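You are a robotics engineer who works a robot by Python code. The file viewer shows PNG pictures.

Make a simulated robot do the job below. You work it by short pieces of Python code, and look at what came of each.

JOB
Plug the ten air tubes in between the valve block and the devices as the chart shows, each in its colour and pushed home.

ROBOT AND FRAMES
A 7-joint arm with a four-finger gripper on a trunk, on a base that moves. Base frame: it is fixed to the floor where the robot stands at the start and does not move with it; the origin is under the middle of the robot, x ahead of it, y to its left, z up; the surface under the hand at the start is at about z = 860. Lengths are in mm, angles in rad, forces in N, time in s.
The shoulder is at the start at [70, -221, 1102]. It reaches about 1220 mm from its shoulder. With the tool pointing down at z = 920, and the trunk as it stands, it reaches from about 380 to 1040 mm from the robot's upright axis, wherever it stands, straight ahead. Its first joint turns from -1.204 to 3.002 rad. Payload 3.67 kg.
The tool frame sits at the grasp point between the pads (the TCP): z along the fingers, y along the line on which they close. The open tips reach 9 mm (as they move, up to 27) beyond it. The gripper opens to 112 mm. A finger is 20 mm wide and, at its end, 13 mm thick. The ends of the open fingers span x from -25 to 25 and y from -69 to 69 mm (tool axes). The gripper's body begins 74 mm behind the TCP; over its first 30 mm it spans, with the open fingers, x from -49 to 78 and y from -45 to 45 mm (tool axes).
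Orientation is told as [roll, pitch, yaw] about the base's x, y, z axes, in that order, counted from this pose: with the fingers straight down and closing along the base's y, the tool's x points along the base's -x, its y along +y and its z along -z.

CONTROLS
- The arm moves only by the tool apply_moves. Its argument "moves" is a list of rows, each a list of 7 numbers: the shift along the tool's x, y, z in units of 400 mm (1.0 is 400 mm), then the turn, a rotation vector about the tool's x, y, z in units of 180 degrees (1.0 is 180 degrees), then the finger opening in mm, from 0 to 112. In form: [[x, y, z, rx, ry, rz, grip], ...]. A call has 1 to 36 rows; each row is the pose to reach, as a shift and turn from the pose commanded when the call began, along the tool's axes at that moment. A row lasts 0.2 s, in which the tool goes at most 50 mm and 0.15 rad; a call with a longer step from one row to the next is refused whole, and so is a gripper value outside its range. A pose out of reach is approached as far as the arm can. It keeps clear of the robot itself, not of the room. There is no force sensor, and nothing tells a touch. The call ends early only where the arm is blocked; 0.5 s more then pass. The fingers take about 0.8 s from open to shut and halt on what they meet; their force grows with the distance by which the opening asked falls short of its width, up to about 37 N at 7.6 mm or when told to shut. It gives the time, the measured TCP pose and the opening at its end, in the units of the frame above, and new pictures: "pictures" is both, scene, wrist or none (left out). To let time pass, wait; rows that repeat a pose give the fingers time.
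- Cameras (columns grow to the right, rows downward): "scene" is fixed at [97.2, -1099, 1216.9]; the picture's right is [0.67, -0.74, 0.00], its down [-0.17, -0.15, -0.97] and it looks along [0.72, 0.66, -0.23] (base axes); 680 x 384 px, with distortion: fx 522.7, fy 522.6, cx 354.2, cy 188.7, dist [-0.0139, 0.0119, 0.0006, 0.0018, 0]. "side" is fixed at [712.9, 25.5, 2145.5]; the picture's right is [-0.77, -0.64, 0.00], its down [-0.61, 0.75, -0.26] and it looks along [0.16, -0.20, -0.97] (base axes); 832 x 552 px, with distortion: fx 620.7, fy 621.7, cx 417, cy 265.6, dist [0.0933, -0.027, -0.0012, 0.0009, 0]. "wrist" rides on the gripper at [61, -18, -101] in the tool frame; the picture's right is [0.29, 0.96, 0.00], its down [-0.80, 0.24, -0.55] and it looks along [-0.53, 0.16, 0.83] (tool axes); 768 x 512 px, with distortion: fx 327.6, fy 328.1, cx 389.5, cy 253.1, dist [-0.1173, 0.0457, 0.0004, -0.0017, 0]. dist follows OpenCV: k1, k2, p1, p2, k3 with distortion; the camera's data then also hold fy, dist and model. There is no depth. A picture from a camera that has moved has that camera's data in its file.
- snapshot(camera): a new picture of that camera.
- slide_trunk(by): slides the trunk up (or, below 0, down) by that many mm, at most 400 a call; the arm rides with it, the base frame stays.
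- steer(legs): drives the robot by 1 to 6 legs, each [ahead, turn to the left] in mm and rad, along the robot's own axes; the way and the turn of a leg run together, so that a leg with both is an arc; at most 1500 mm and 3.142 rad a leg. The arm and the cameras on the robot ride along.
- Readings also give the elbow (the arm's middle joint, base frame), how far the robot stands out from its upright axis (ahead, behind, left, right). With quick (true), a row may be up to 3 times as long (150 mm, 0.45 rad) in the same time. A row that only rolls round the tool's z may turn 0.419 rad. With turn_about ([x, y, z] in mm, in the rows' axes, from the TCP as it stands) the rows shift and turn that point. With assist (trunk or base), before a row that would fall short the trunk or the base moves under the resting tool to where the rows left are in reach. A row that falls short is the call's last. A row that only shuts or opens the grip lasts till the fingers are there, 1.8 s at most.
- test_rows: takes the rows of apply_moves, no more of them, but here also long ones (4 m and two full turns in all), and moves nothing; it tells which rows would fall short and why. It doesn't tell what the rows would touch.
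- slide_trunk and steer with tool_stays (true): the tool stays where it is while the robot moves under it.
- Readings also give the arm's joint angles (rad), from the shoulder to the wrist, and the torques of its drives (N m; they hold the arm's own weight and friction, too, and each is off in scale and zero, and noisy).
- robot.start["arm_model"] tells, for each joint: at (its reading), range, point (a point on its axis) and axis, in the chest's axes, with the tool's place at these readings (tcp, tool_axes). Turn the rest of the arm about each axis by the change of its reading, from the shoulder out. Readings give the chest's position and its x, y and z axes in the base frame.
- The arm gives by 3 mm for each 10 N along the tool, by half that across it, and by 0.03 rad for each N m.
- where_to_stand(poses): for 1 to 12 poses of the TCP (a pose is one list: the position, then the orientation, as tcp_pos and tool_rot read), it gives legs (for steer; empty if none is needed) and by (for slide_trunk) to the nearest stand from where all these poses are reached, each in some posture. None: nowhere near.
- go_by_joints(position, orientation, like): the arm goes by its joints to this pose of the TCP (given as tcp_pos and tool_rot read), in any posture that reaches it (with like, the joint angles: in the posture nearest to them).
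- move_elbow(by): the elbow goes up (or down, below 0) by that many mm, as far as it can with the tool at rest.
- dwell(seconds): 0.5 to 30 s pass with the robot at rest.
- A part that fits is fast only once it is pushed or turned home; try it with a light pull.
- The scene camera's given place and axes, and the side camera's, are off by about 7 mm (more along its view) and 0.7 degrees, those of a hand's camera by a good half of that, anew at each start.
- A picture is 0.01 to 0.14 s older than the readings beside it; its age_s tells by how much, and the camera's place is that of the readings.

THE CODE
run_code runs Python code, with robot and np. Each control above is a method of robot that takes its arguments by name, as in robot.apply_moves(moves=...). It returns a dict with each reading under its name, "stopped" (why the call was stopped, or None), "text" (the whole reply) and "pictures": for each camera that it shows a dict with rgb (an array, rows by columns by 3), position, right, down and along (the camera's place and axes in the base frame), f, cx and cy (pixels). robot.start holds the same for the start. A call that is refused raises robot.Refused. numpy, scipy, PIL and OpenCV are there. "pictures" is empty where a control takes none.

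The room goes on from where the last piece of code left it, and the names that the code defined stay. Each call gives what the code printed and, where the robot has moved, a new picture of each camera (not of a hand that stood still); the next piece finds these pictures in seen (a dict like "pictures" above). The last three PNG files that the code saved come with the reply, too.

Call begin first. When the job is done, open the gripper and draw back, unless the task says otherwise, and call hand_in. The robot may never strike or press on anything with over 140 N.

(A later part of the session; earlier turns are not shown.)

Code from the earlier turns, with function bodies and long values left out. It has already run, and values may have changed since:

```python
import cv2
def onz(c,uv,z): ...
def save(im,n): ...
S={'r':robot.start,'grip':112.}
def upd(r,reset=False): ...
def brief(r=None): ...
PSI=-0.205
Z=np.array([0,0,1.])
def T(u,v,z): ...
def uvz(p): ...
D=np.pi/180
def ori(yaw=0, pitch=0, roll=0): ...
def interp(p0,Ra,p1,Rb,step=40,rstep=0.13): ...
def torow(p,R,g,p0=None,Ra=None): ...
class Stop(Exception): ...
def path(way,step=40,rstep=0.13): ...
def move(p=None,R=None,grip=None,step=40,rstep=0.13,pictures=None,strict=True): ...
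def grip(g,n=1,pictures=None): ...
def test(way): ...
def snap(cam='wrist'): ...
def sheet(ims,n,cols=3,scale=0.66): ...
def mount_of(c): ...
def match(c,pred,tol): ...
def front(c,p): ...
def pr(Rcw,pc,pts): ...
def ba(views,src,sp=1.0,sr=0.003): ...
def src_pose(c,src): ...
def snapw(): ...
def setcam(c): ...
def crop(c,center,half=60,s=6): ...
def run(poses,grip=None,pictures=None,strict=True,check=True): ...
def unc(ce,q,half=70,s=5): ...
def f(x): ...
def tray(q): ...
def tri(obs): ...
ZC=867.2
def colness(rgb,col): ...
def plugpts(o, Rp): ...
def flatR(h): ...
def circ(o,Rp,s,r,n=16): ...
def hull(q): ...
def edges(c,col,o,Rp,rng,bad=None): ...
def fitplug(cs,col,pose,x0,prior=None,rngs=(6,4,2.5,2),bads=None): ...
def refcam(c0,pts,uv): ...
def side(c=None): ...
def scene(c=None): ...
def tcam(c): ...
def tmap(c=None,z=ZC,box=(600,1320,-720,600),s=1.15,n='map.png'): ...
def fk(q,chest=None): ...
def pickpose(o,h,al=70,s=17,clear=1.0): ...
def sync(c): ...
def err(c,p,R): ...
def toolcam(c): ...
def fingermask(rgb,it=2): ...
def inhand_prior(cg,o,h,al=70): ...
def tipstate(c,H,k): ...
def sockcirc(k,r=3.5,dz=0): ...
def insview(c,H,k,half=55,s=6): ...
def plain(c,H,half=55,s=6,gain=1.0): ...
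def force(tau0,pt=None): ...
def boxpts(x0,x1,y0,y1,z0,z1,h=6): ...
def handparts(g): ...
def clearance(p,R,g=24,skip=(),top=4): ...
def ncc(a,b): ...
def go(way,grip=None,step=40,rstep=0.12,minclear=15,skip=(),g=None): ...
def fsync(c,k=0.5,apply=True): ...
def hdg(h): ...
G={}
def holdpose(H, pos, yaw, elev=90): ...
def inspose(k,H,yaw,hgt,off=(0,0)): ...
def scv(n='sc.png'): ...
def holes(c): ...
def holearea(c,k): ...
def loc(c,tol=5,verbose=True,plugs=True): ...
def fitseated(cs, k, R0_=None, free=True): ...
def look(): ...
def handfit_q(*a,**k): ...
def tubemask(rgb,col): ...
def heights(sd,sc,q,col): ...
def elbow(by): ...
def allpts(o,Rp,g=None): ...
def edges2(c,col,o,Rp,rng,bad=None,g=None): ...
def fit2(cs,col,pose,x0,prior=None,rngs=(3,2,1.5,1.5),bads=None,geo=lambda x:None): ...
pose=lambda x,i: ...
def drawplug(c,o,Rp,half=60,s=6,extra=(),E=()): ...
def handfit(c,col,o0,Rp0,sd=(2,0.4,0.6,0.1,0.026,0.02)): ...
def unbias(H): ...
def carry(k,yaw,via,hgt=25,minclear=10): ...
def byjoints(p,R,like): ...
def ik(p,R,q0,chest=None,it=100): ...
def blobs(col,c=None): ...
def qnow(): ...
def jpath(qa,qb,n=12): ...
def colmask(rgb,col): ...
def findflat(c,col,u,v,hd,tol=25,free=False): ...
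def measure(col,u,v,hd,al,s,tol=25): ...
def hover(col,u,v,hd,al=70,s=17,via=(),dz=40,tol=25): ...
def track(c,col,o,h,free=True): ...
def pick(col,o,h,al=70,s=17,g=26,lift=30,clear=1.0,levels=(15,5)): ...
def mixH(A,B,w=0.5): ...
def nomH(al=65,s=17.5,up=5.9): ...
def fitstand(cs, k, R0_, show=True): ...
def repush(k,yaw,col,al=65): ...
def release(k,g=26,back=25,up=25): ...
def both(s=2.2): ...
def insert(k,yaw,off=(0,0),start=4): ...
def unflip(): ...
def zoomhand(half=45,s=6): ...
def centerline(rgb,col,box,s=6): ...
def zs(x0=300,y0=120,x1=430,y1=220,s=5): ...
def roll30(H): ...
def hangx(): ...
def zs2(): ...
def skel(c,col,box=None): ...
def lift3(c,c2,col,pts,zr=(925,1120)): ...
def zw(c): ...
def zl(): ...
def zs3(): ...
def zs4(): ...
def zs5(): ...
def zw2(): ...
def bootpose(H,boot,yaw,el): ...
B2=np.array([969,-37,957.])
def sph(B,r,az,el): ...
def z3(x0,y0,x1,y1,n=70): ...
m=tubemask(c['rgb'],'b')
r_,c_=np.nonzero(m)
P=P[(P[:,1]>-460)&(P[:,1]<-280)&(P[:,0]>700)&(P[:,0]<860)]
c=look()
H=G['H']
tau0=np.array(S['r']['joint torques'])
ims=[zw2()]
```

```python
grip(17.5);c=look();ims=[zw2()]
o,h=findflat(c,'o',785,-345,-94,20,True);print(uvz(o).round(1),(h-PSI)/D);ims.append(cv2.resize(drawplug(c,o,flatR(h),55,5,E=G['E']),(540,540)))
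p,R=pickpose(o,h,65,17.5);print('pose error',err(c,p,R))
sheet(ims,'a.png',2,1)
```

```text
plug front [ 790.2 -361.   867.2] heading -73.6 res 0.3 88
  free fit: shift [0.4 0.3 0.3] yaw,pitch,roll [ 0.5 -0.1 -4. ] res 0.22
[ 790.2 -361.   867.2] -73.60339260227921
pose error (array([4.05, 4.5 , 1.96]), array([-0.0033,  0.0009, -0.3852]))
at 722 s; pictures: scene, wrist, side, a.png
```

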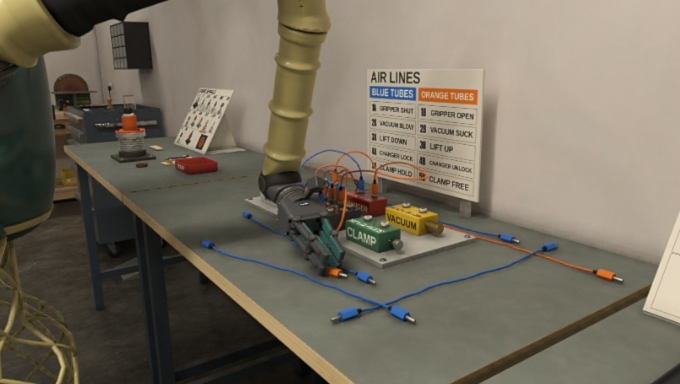

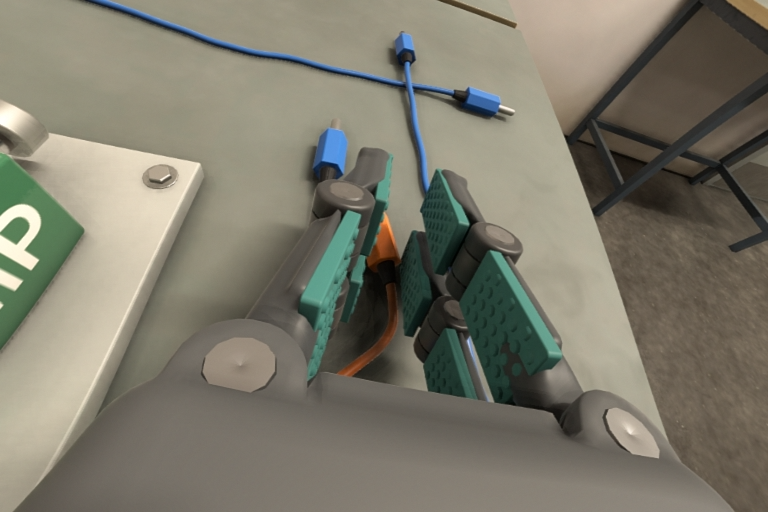

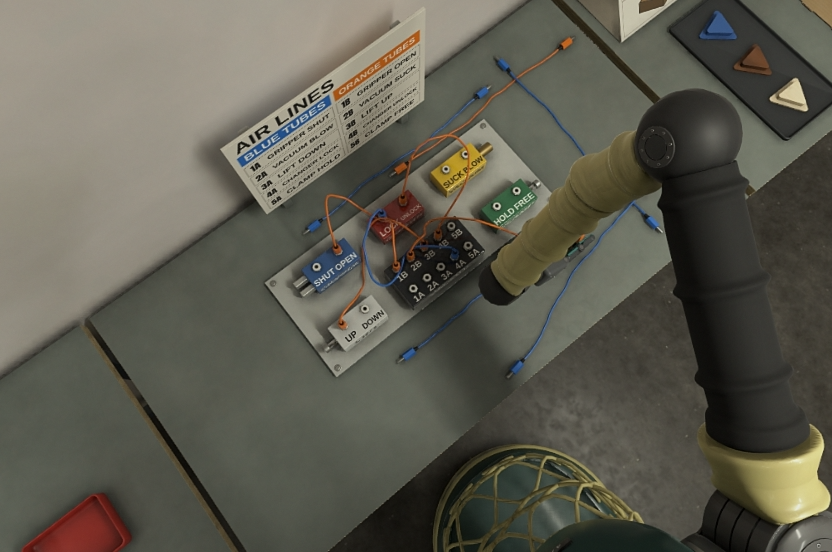

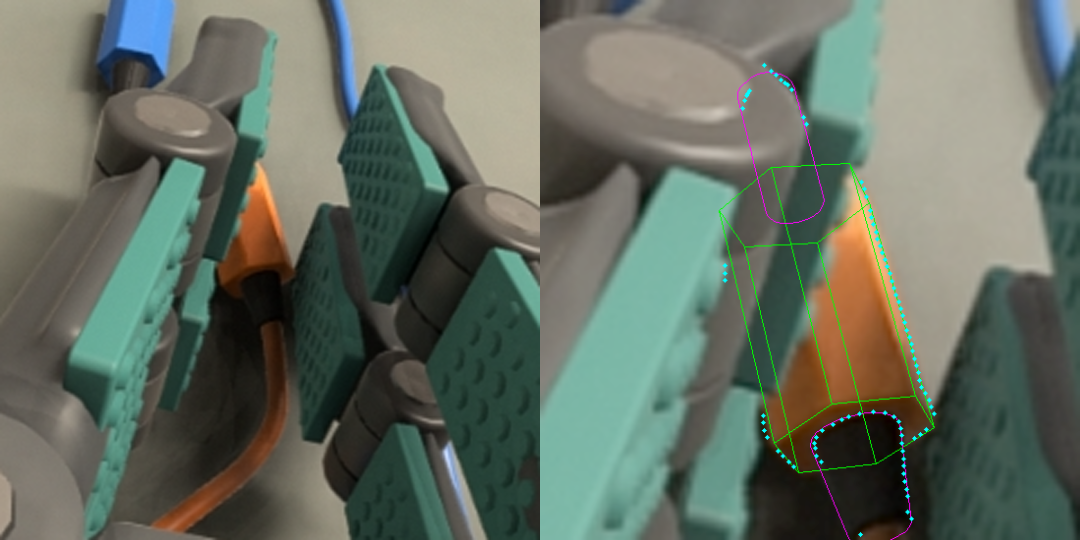

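```python
fsync(c,0.7)
p,R=pickpose(o,h,65,17.5,2.0);move(p,R,step=3,rstep=0.06);c=look();o,h=findflat(c,'o',788,-348,-72,20,True);fsync(c,0.6)
p,R=pickpose(o,h,65,17.5,1.0);print(err(c,p,R));move(p,R,step=3,rstep=0.06);c=look();o,h=track(c,'o',o,h);print(err(c,*pickpose(o,h,65,17.5,1.0)))
save(drawplug(c,o,flatR(h),55,7,E=G['E']),'a.png')
```

```text
plug front [ 796.6 -361.8  867.2] heading -58.2 res 0.13 75
  free fit: shift [-0.3 -0.5 -1.2] yaw,pitch,roll [-0.7  1.5 -0.6] res 0.19
(array([0.9 , 5.21, 0.41]), array([ 0.0017,  0.001 , -0.2745]))
plug front [ 802.4 -362.4  867.2] heading -54.2 res 0.34 n 36 | free dz -1.1 ypr [ 6.3 -0.   0.6] res 0.16
(array([-3.47,  2.73, -0.36]), array([ 0.0027,  0.0005, -0.0724]))
at 726 s; pictures: scene, wrist, side, a.png
```

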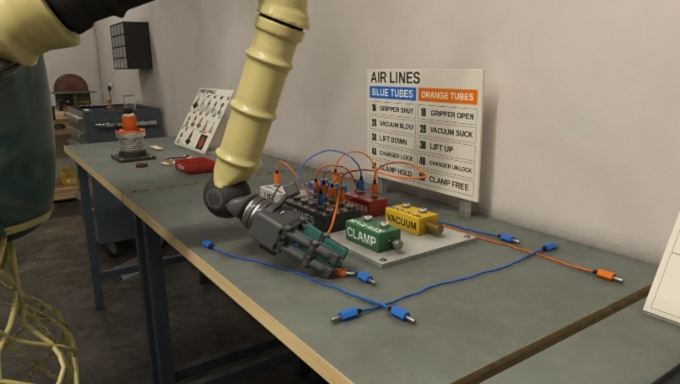

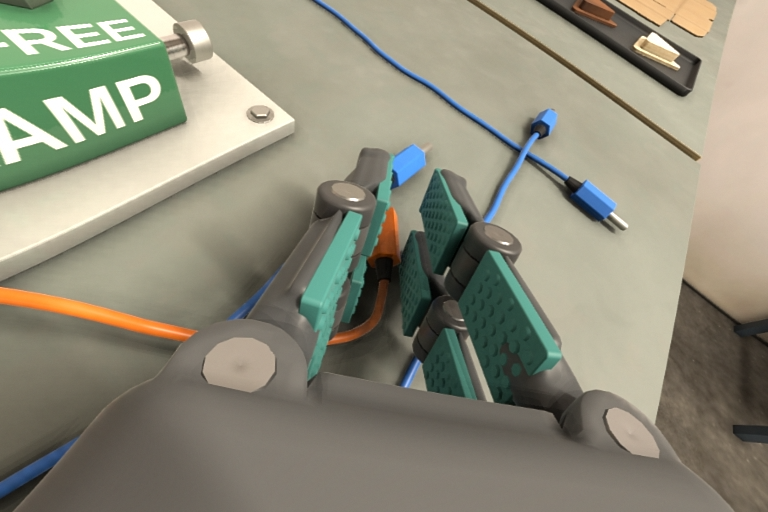

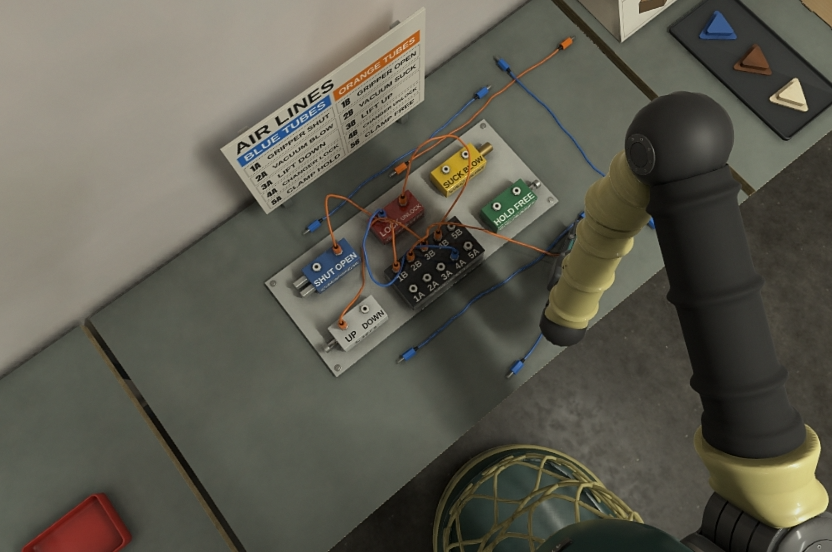

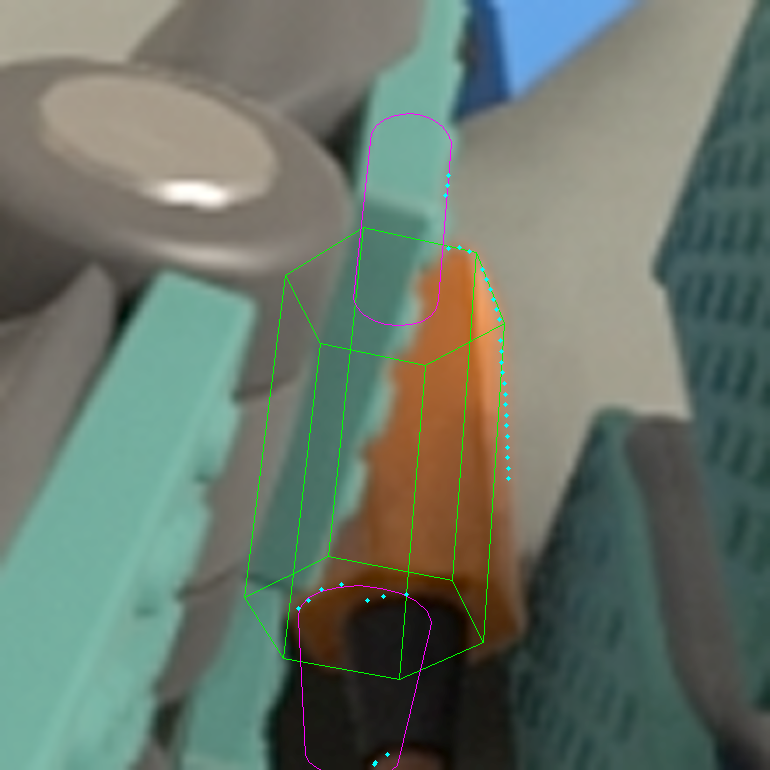

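```python
c=look();o,h=findflat(c,'o',794,-352,-48,20,True);fsync(c,0.6);print(force(tau0))
d=flatR(h)[:,0];piv=o-22*d;hh=PSI-60*D;o2=piv+22*flatR(hh)[:,0]
p,R=pickpose(o2,hh,65,17.5,1.0);print(err(c,p,R));move(p,R,step=3,rstep=0.06);c=look();print(force(tau0))
o,h=findflat(c,'o',794,-352,-48,20,True);piv=o-22*flatR(h)[:,0];o2=piv+22*flatR(hh)[:,0]
H0=inhand_prior(c,o2,hh)
grip(0);print('width',S['r']['gripper_width']);move(S['p']+[0,0,25],step=8);c=look();print('width',S['r']['gripper_width'])
if S['r']['gripper_width']<15: H0=roll30(H0)
H=handfit(c,'o',*H0,sd=(3,0.4,1.0,0.1,0.04,0.03));print(H0[0],H0[1][:,0],H[0],H[1][:,0])
sheet([drawplug(toolcam(c),*H,55,6,E=G['E']),plain(c,H,55,6)],'a.png',2,1)
```

```text
plug front [ 802.7 -362.1  867.2] heading -47.7 res 0.11 76
  free fit: shift [ 0.1 -0.7 -1.1] yaw,pitch,roll [-0.2  0.1  0.5] res 0.17
[3.2 3.1 3.5]
(array([-2.49,  3.61, -0.36]), array([0.0027, 0.0004, 0.0294]))
[3.1 3.3 3.1]
plug front [ 804.2 -367.2  867.2] heading -49.5 res 0.14 75
  free fit: shift [ 0.1 -0.4 -0.6] yaw,pitch,roll [-0.  -0.   0.2] res 0.16
width 16.9
width 16.9
hand: shift [ 0.72  0.07 -1.28] turn deg [2.6 1.2 8.5] res 0.24 86 tip [-4.67 -5.23 58.2 ]
[-9.80772981  0.         42.56439548] [0.42551425 0.         0.90495172] [-11.10412705  -2.86845222  43.73835821] [ 0.40184832 -0.14749445  0.90374959]
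at 729 s; pictures: scene, wrist, side, a.png
```

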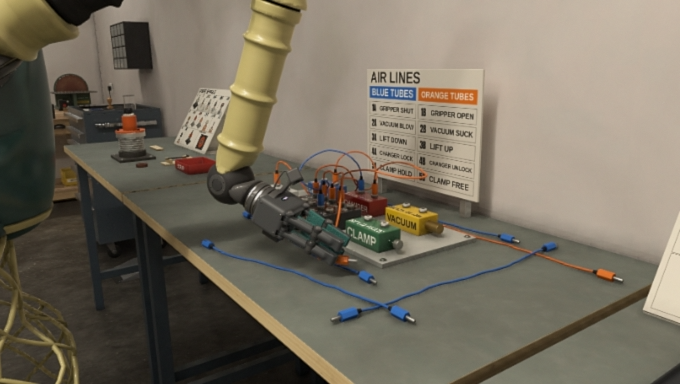

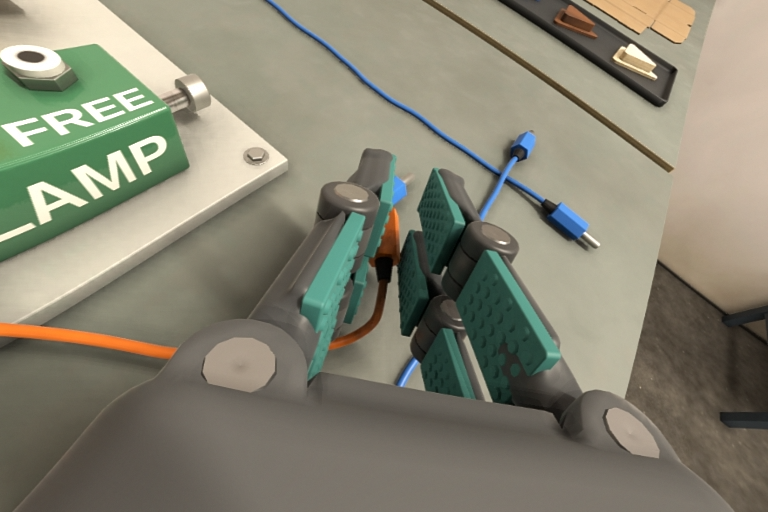

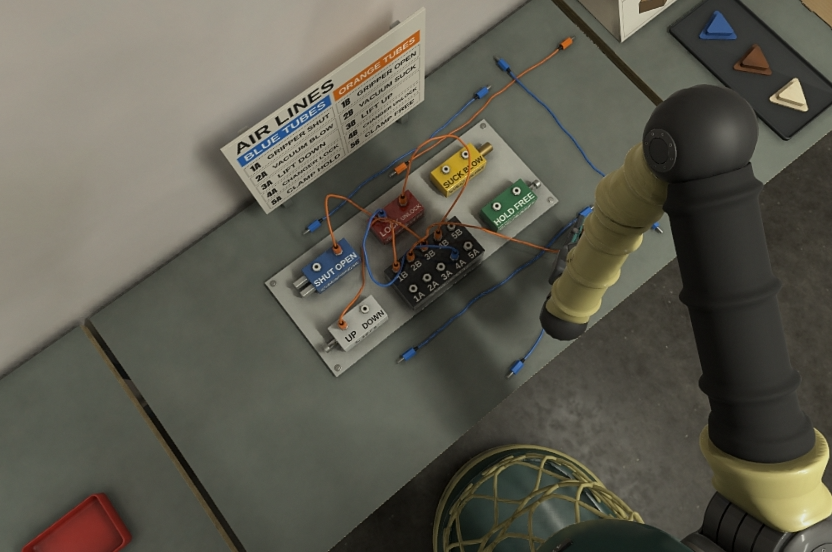

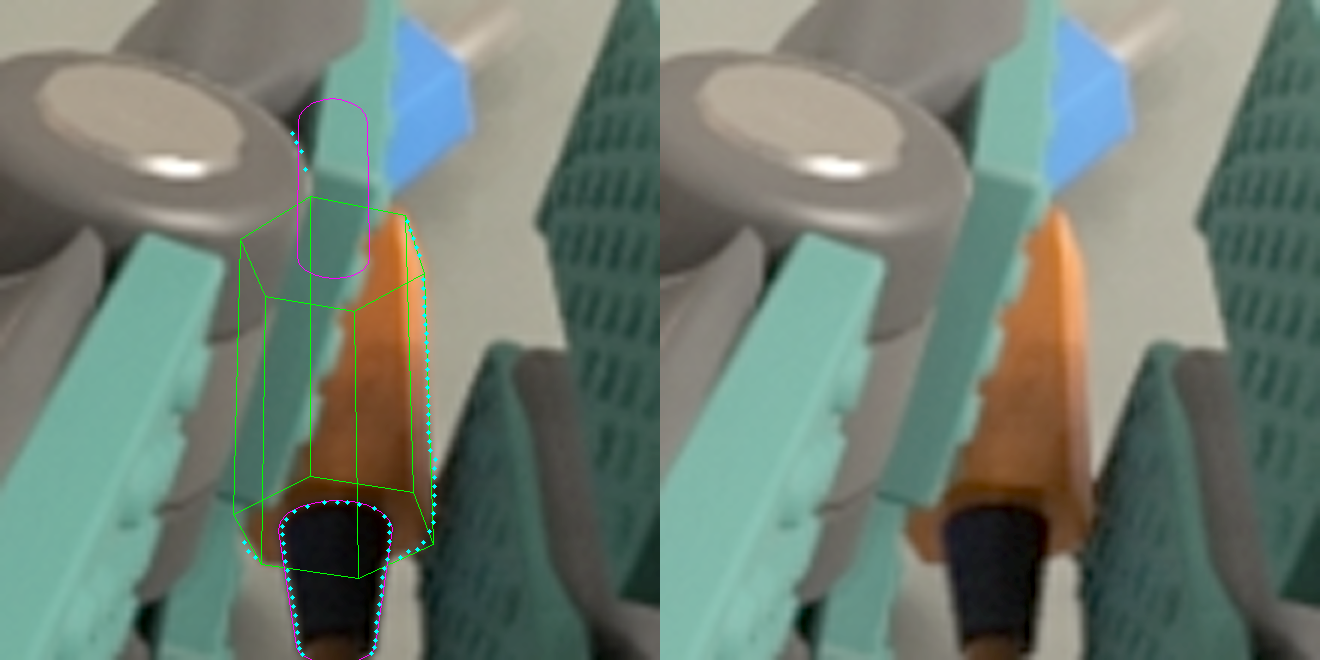

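```python
G['H']=H;c=look();fsync(c,0.7)
p,R=pickpose(T(786,-300,ZC),PSI-52*D,65,21.5,1.8)
move(p+25*Z,R,step=10);move(p,R,step=5);grip(30);robot.dwell(seconds=0.7);move(S['p']+40*Z,grip=44,step=10);robot.dwell(seconds=1)
c=look();o,h=findflat(c,'o',782,-292,-40,40,True);save(drawplug(c,o,flatR(h),E=G['E']),'a.png')
```

```text
plug front [ 788.2 -298.3  867.2] heading -37.0 res 0.12 119
  free fit: shift [ 0.3 -0.4 -0.7] yaw,pitch,roll [ 0.3 -0.9 -3.1] res 0.12
at 736 s; pictures: scene, wrist, side, a.png
```

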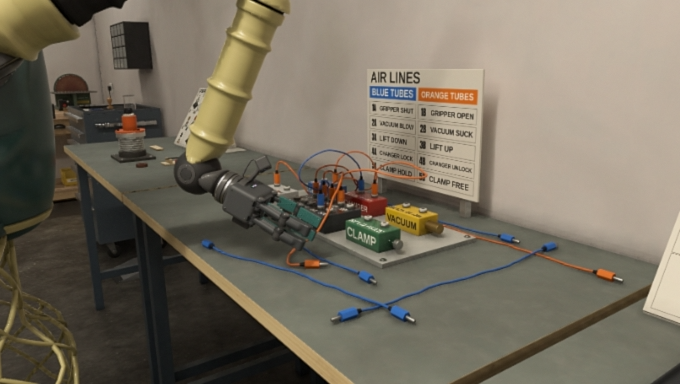

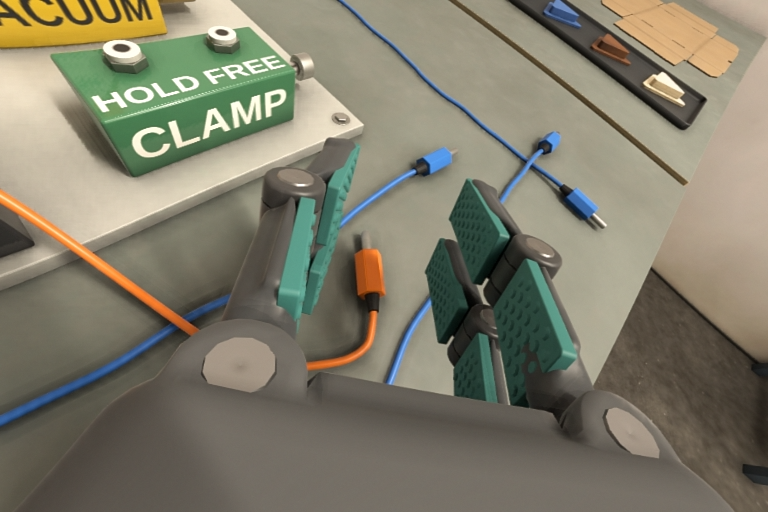

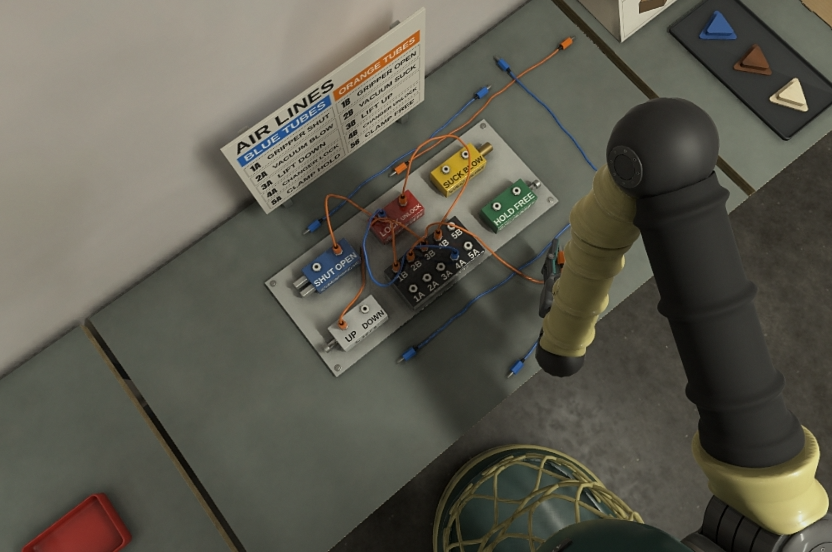

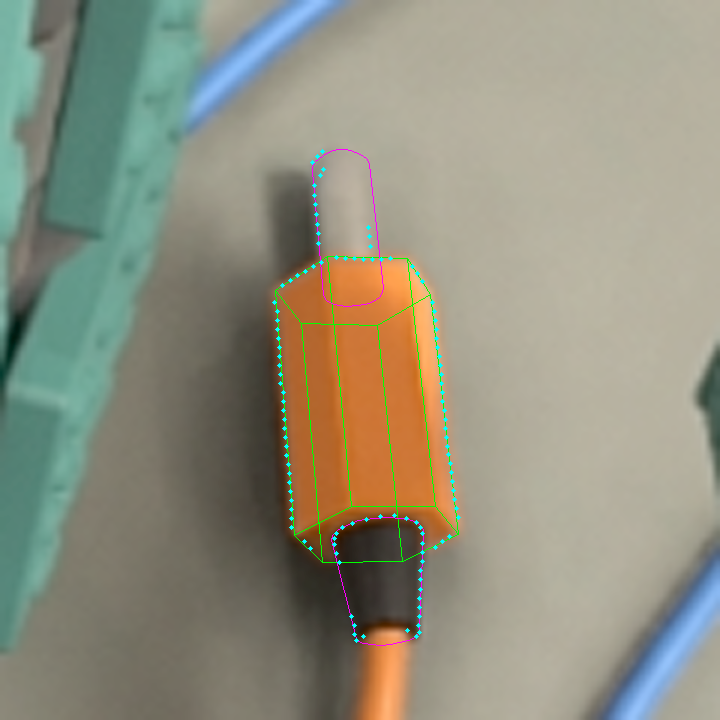

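```python
fsync(c,0.7);p,R=pickpose(o,h,65,17.5);move(p+35*Z,R,step=10,rstep=0.08);c=look();o,h=track(c,'o',o,h);fsync(c,0.6)
pick('o',o,h,65,17.5,g=26);print(G['H0'][0],G['H'][0],G['H'][1][:,0]);brief()
```

```text
TEST: would fall short: row 4 (row 4: joint 4 at its end (1 is at the shoulder); short by 2.0 mm and 0.052 rad; the last pose is in reach with the trunk moved by 50.0 mm; with assist the robot looks for a place from which the rows are in reach)
Traceback (most recent call last):
  File "code137", line 1, in <module>
    fsync(c,0.7);p,R=pickpose(o,h,65,17.5);move(p+35*Z,R,step=10,rstep=0.08);c=look();o,h=track(c,'o',o,h);fsync(c,0.6)
                                           ~~~~^^^^^^^^^^^^^^^^^^^^^^^^^^^^^
  File "code4", line 47, in move
    return run(path([(p,R)],step,rstep),grip,pictures,strict)
  File "code10", line 11, in run
    print('TEST:',t['text']);raise Stop()
                             ^^^^^^^^^^^^
Stop
at 736 s; pictures: scene, wrist, side
```

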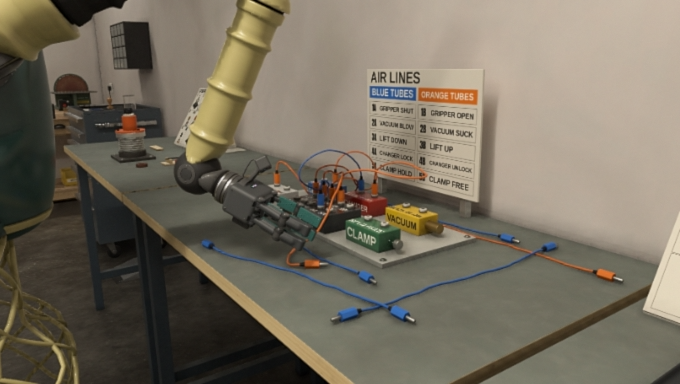

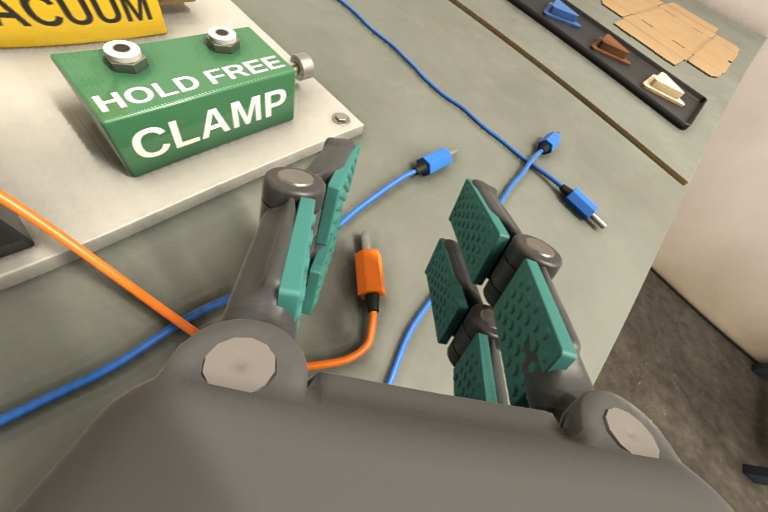

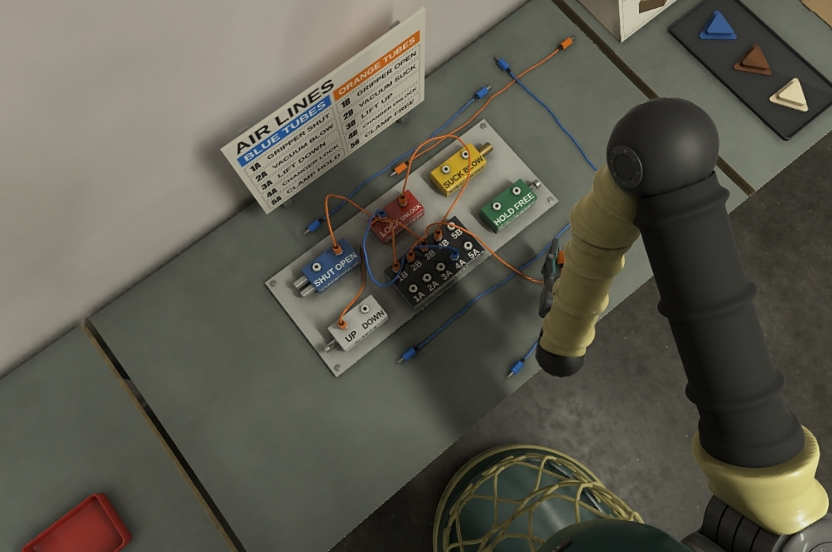

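```python
r=robot.slide_trunk(by=100,tool_stays=True);upd(r);brief();c=look();sync(c)
o,h=track(c,'o',o,h);p,R=pickpose(o,h,65,17.5);move(p+35*Z,R,step=10,rstep=0.08);c=look();o,h=track(c,'o',o,h);fsync(c,0.6)
pick('o',o,h,65,17.5,g=26);print(G['H0'][0],G['H'][0],G['H'][1][:,0]);brief()
```

```text
t 737.7 tcp [692.9, -422.3, 935.6] rot [0.007, 1.136, 2.034] g 43.9 q [1.871, 0.274, 0.113, 2.332, -2.44, -1.613, 0.154] stopped None
plug front [ 787.9 -298.1  867.2] heading -37.1 res 0.13 n 120 | free dz -0.5 ypr [ 0.3 -1.  -3.4] res 0.10
plug front [ 788.1 -298.1  867.2] heading -36.8 res 0.10 n 127 | free dz 0.1 ypr [ 0.  -0.5 -1.4] res 0.08
plug front [ 788.  -298.3  867.2] heading -36.7 res 0.14 n 119 | free dz -0.2 ypr [-0.1  0.5 -1.7] res 0.11
 err (array([-0.06, -1.75, -1.32]), array([-0.0018, -0.0027, -0.0028]))
plug front [ 787.4 -297.1  867.2] heading -37.1 res 0.14 n 124 | free dz -1.0 ypr [ 0.   0.1 -1.8] res 0.10
 err (array([ 0.38,  0.8 , -1.28]), array([-0.0042, -0.0032,  0.0037]))
 err (array([-0.72, -1.06,  0.39]), array([0.0041, 0.0029, 0.0001])) F [ 0.1  1.3 -1. ]
plug front [ 787.7 -297.4  867.2] heading -36.9 res 0.14 n 108 | free dz -0.6 ypr [-0.   0.4 -1.7] res 0.10
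width 15.9
width 15.9
hand: shift [ 0.53 -0.14 -0.37] turn deg [-0.4 -0.2 -0.4] res 0.2 90 tip [-5.21  0.42 54.43]
[-12.06472266   0.          39.38631331] [-11.9223309    0.2419071   39.64088524] [0.43090431 0.00779899 0.90236393]
t 744.4 tcp [689.2, -430.2, 925.6] rot [-0.002, 1.13, 2.289] g 15.9 q [1.834, 0.14, -0.079, 2.37, -2.714, -1.597, 0.281] stopped None
at 744 s; pictures: scene, wrist, side, a.png
```

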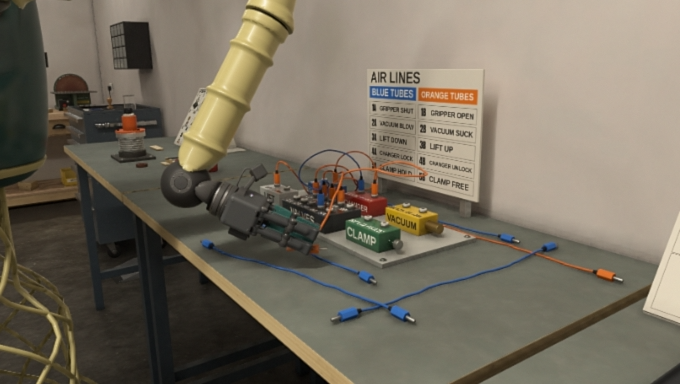

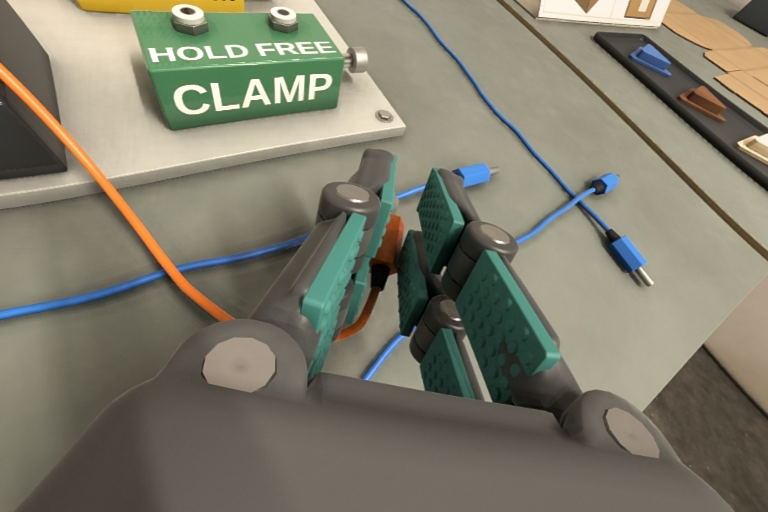

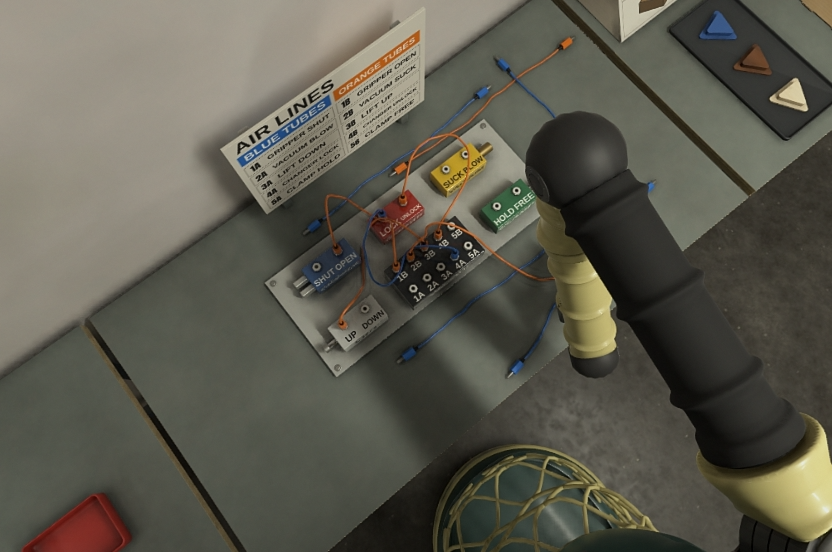

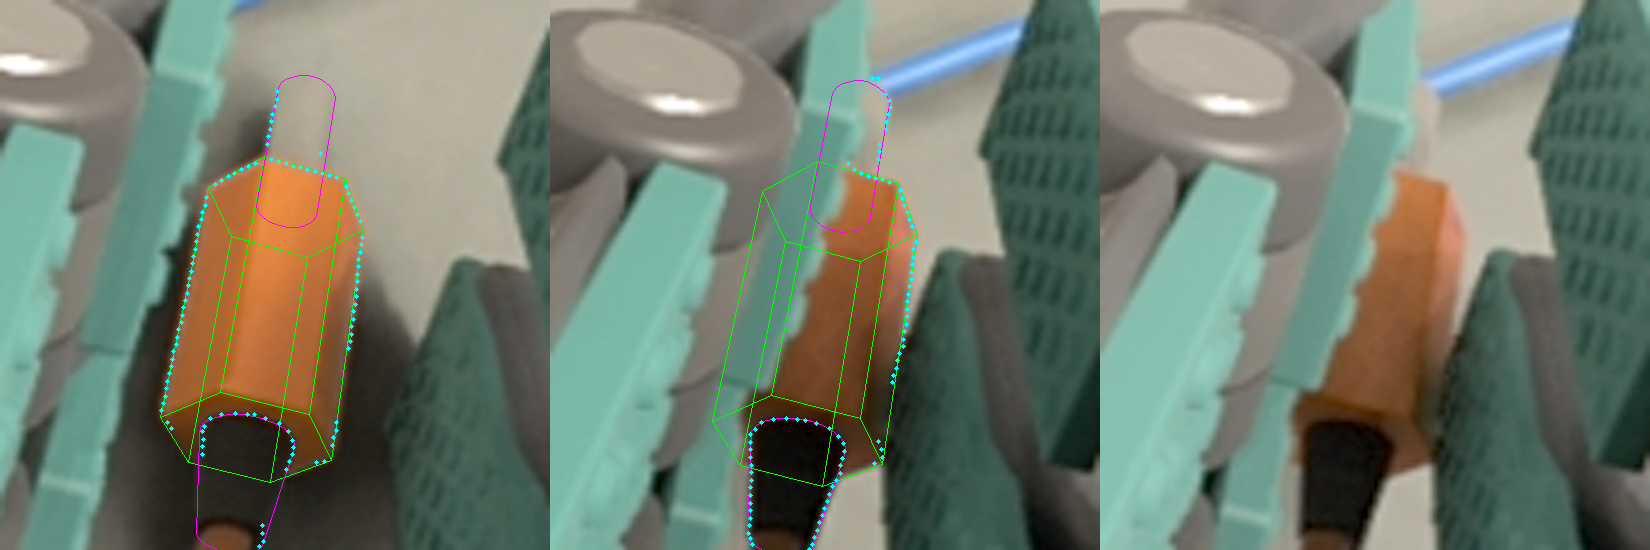

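```python
G['H']=H=mixH(G['H'],G['H0'],0.5);ims=[]
go([holdpose(H,T(800,-320,960),125,5),bootpose(H,sph(B2,390,-112,18),75,15),bootpose(H,sph(B2,398,-100,20),10,65)],step=18,rstep=0.09,minclear=5);ims.append(zw2());tau0=np.array(S['r']['joint torques'])
for r in (406,411,416,420,424):
    move(*bootpose(H,sph(B2,r,-100,20),10,65),step=3);F=force(tau0);print(r,F);ims.append(zw2())
    if np.linalg.norm(F)>2.0: break
sheet(ims,'a.png',3,0.9);brief()
```

```text
406 [-1.6 -0.6  1.4]
t 752.1 tcp [771.3, -588.3, 1102.2] rot [0.002, -0.005, -0.031] g 15.9 q [2.632, 0.876, -0.028, 1.888, -1.052, -0.852, 0.133] stopped None
at 752 s; pictures: scene, wrist, side, a.png
```

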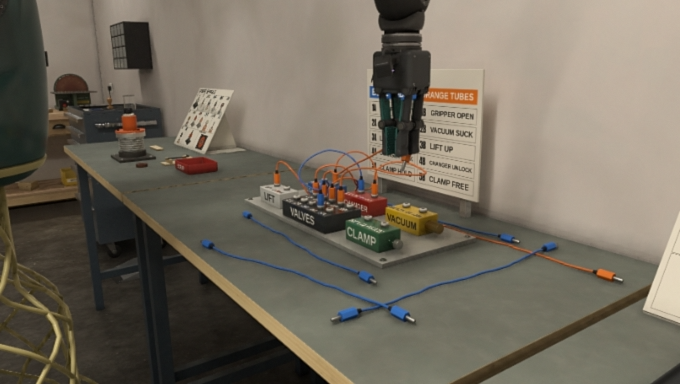

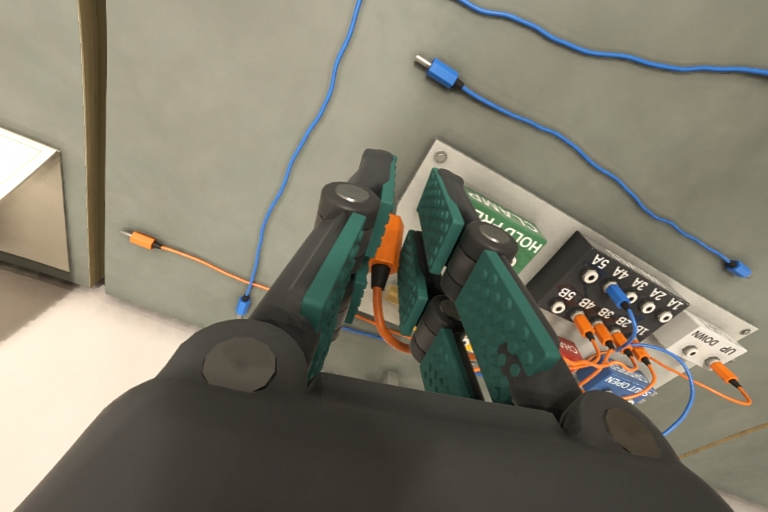

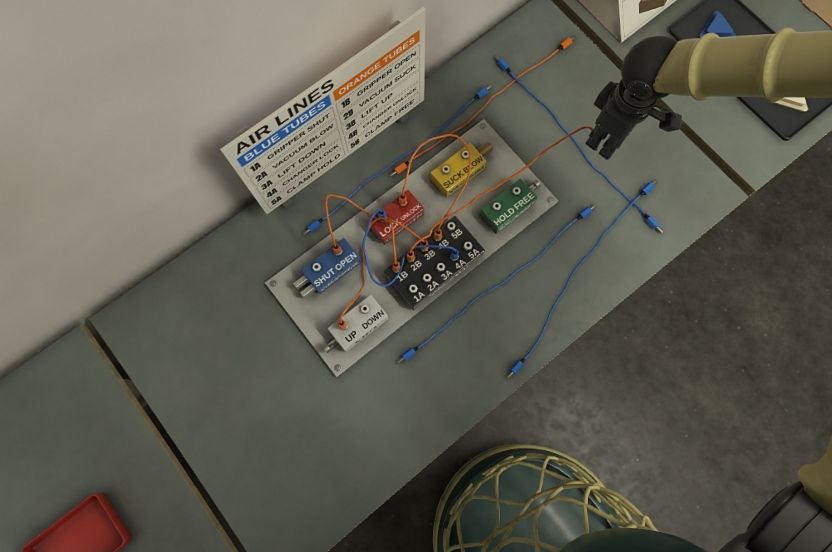

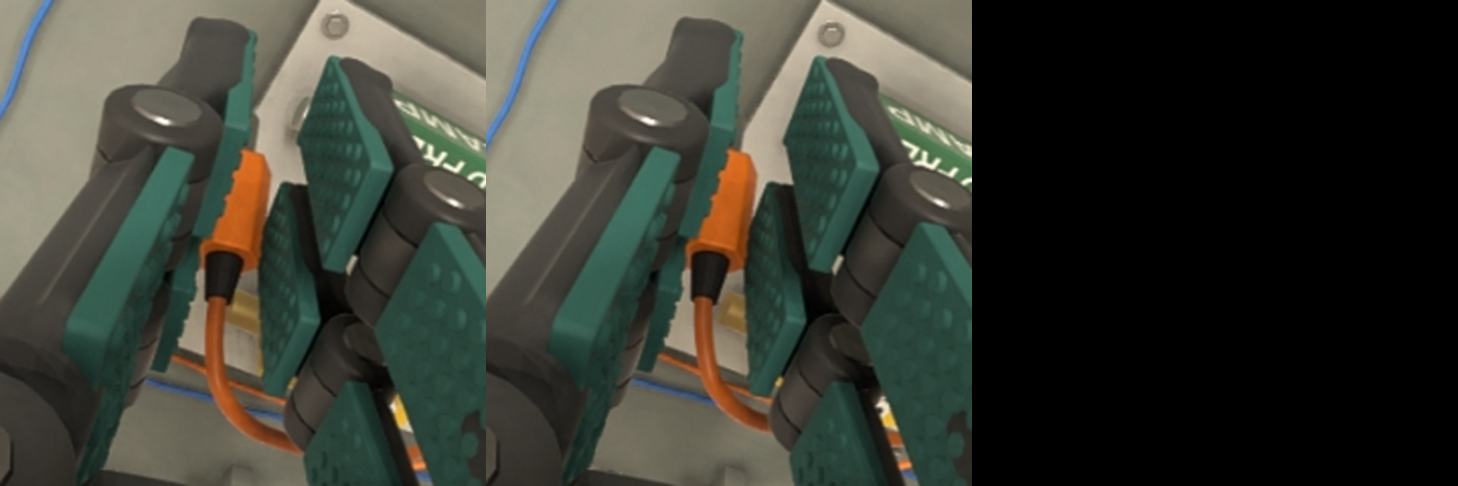

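```python
ims=[];tau0=np.array(S['r']['joint torques'])
move(*bootpose(H,sph(B2,413,-100,20),10,65),step=3);print(force(tau0));robot.dwell(seconds=8);ims.append(zw2())
go([bootpose(H,sph(B2,385,-85,20),60,75)],step=12,rstep=0.08);ims.append(zw2());a=both(1.8)
go([holdpose(H,T(1085,-320,1000),100,90)],step=12,rstep=0.08);ims.append(zw2())
sheet(ims,'a.png',3,0.9);save(np.vstack([a,both(1.8)]),'x.png');brief()
```

```text
[ 1.1 -0.1 -0.6]
t 767.5 tcp [996.3, -561.7, 1028.3] rot [0.001, -0.449, 1.537] g 15.9 q [1.845, 0.852, 0.766, 1.173, -0.648, -1.171, -1.796] stopped None
at 767 s; pictures: scene, wrist, side, a.png, x.png
```

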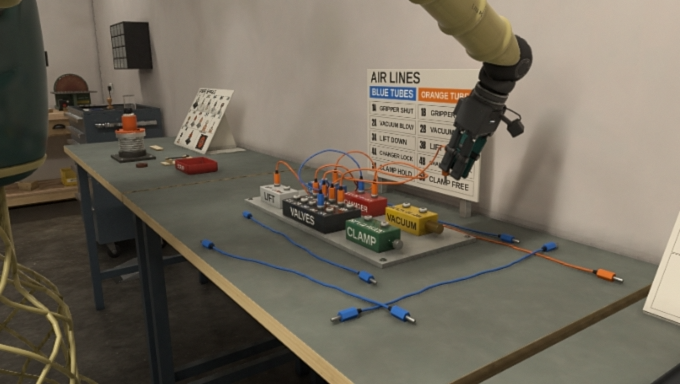

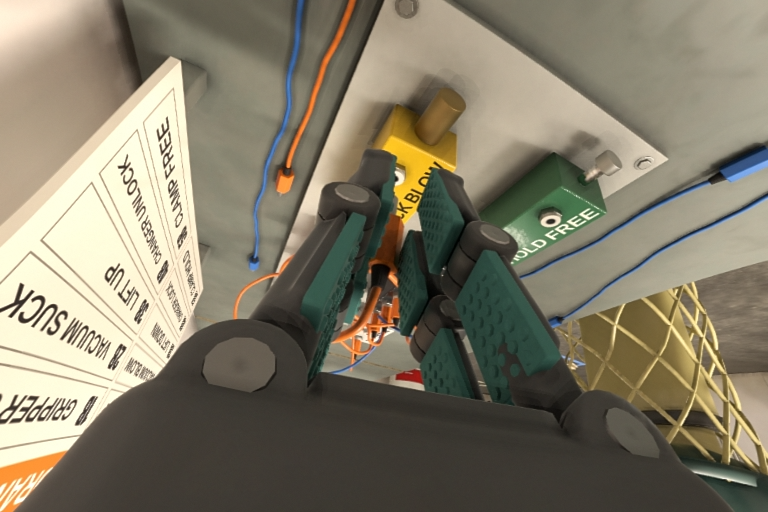

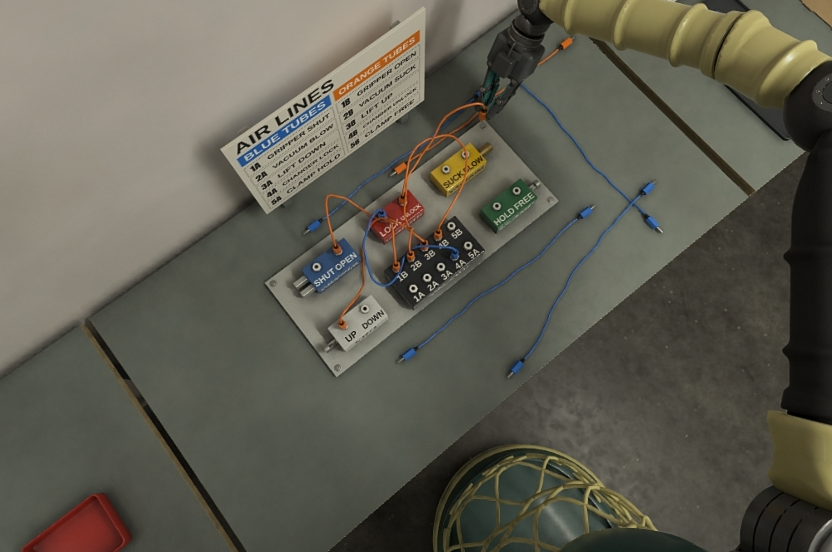

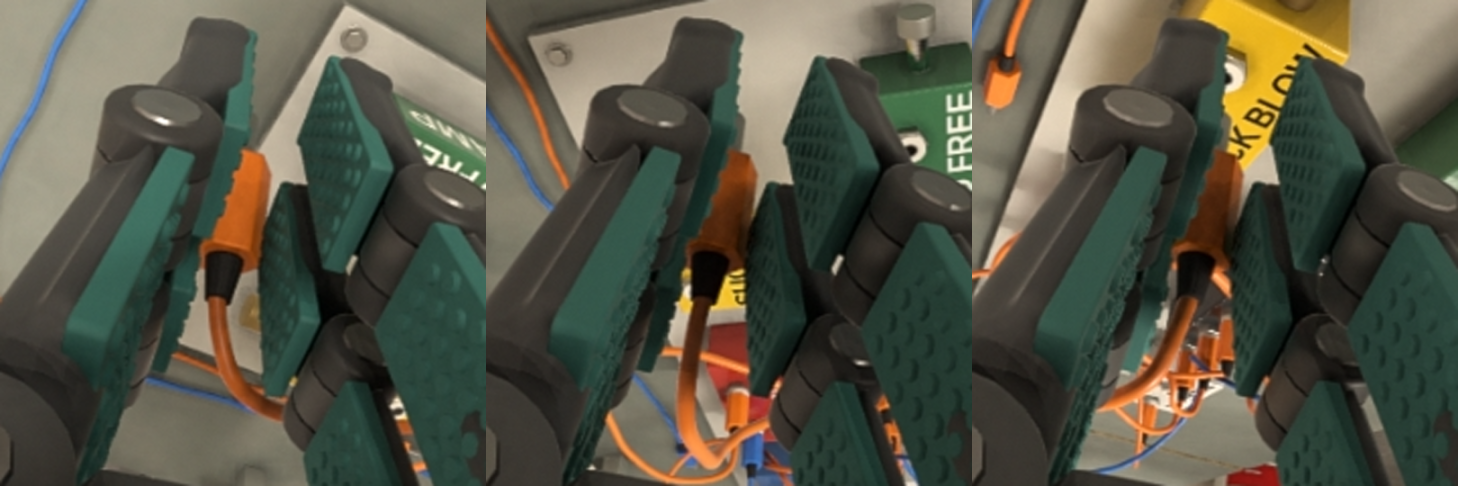

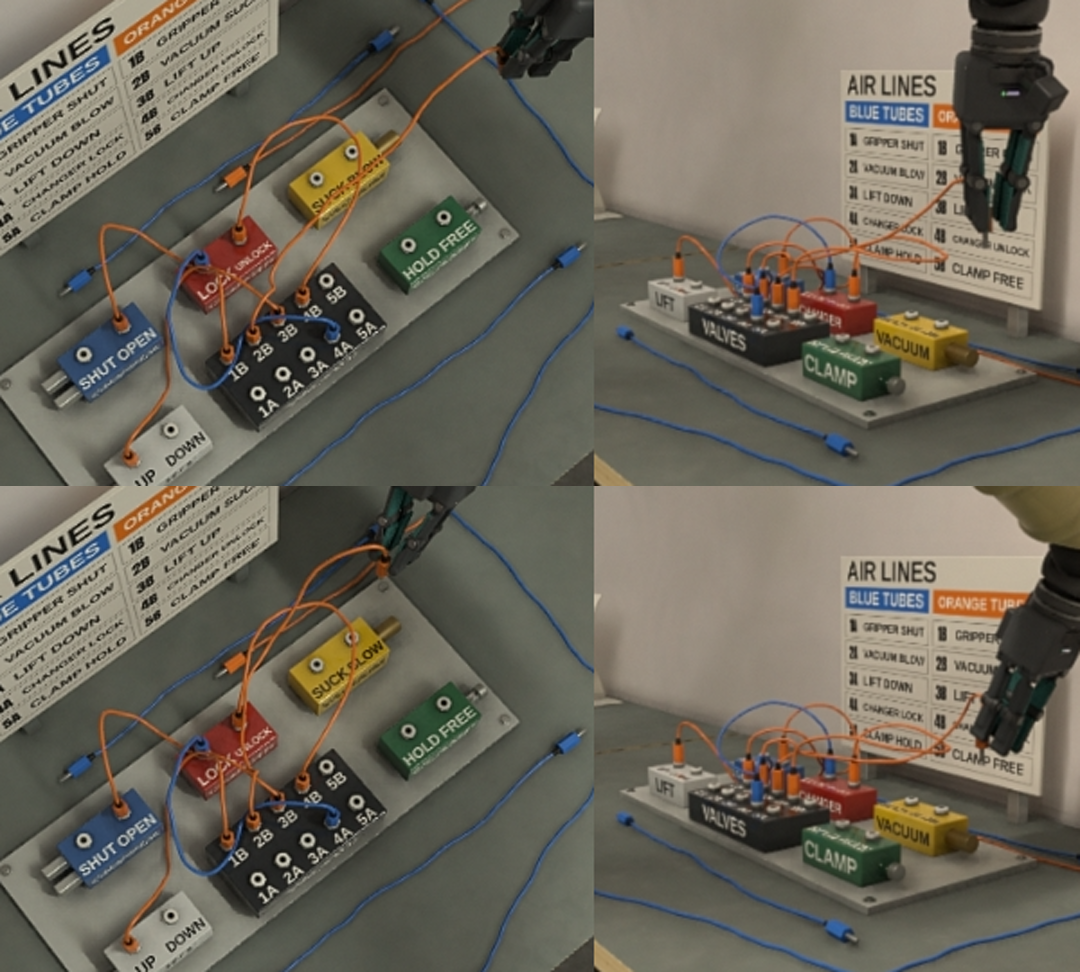

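```python
H=G['H'];ims=[]
go([holdpose(H,T(1080,-300,942),100,90)],step=12,rstep=0.08,minclear=3);a=both(1.8);ims.append(z3(370,150,415,125))
go([holdpose(H,T(1073,-255,941),95,90)],step=10,rstep=0.08,minclear=3);ims.append(z3(370,150,415,125))
save(np.vstack(ims),'a.png');save(np.vstack([a,both(1.8)]),'x.png');brief()
```

```text
t 771.2 tcp [993.4, -495.2, 970.6] rot [0.003, -0.449, 1.451] g 15.9 q [1.82, 0.829, 0.733, 1.306, -0.651, -0.979, -1.653] stopped None
at 771 s; pictures: scene, wrist, side, a.png, x.png
```

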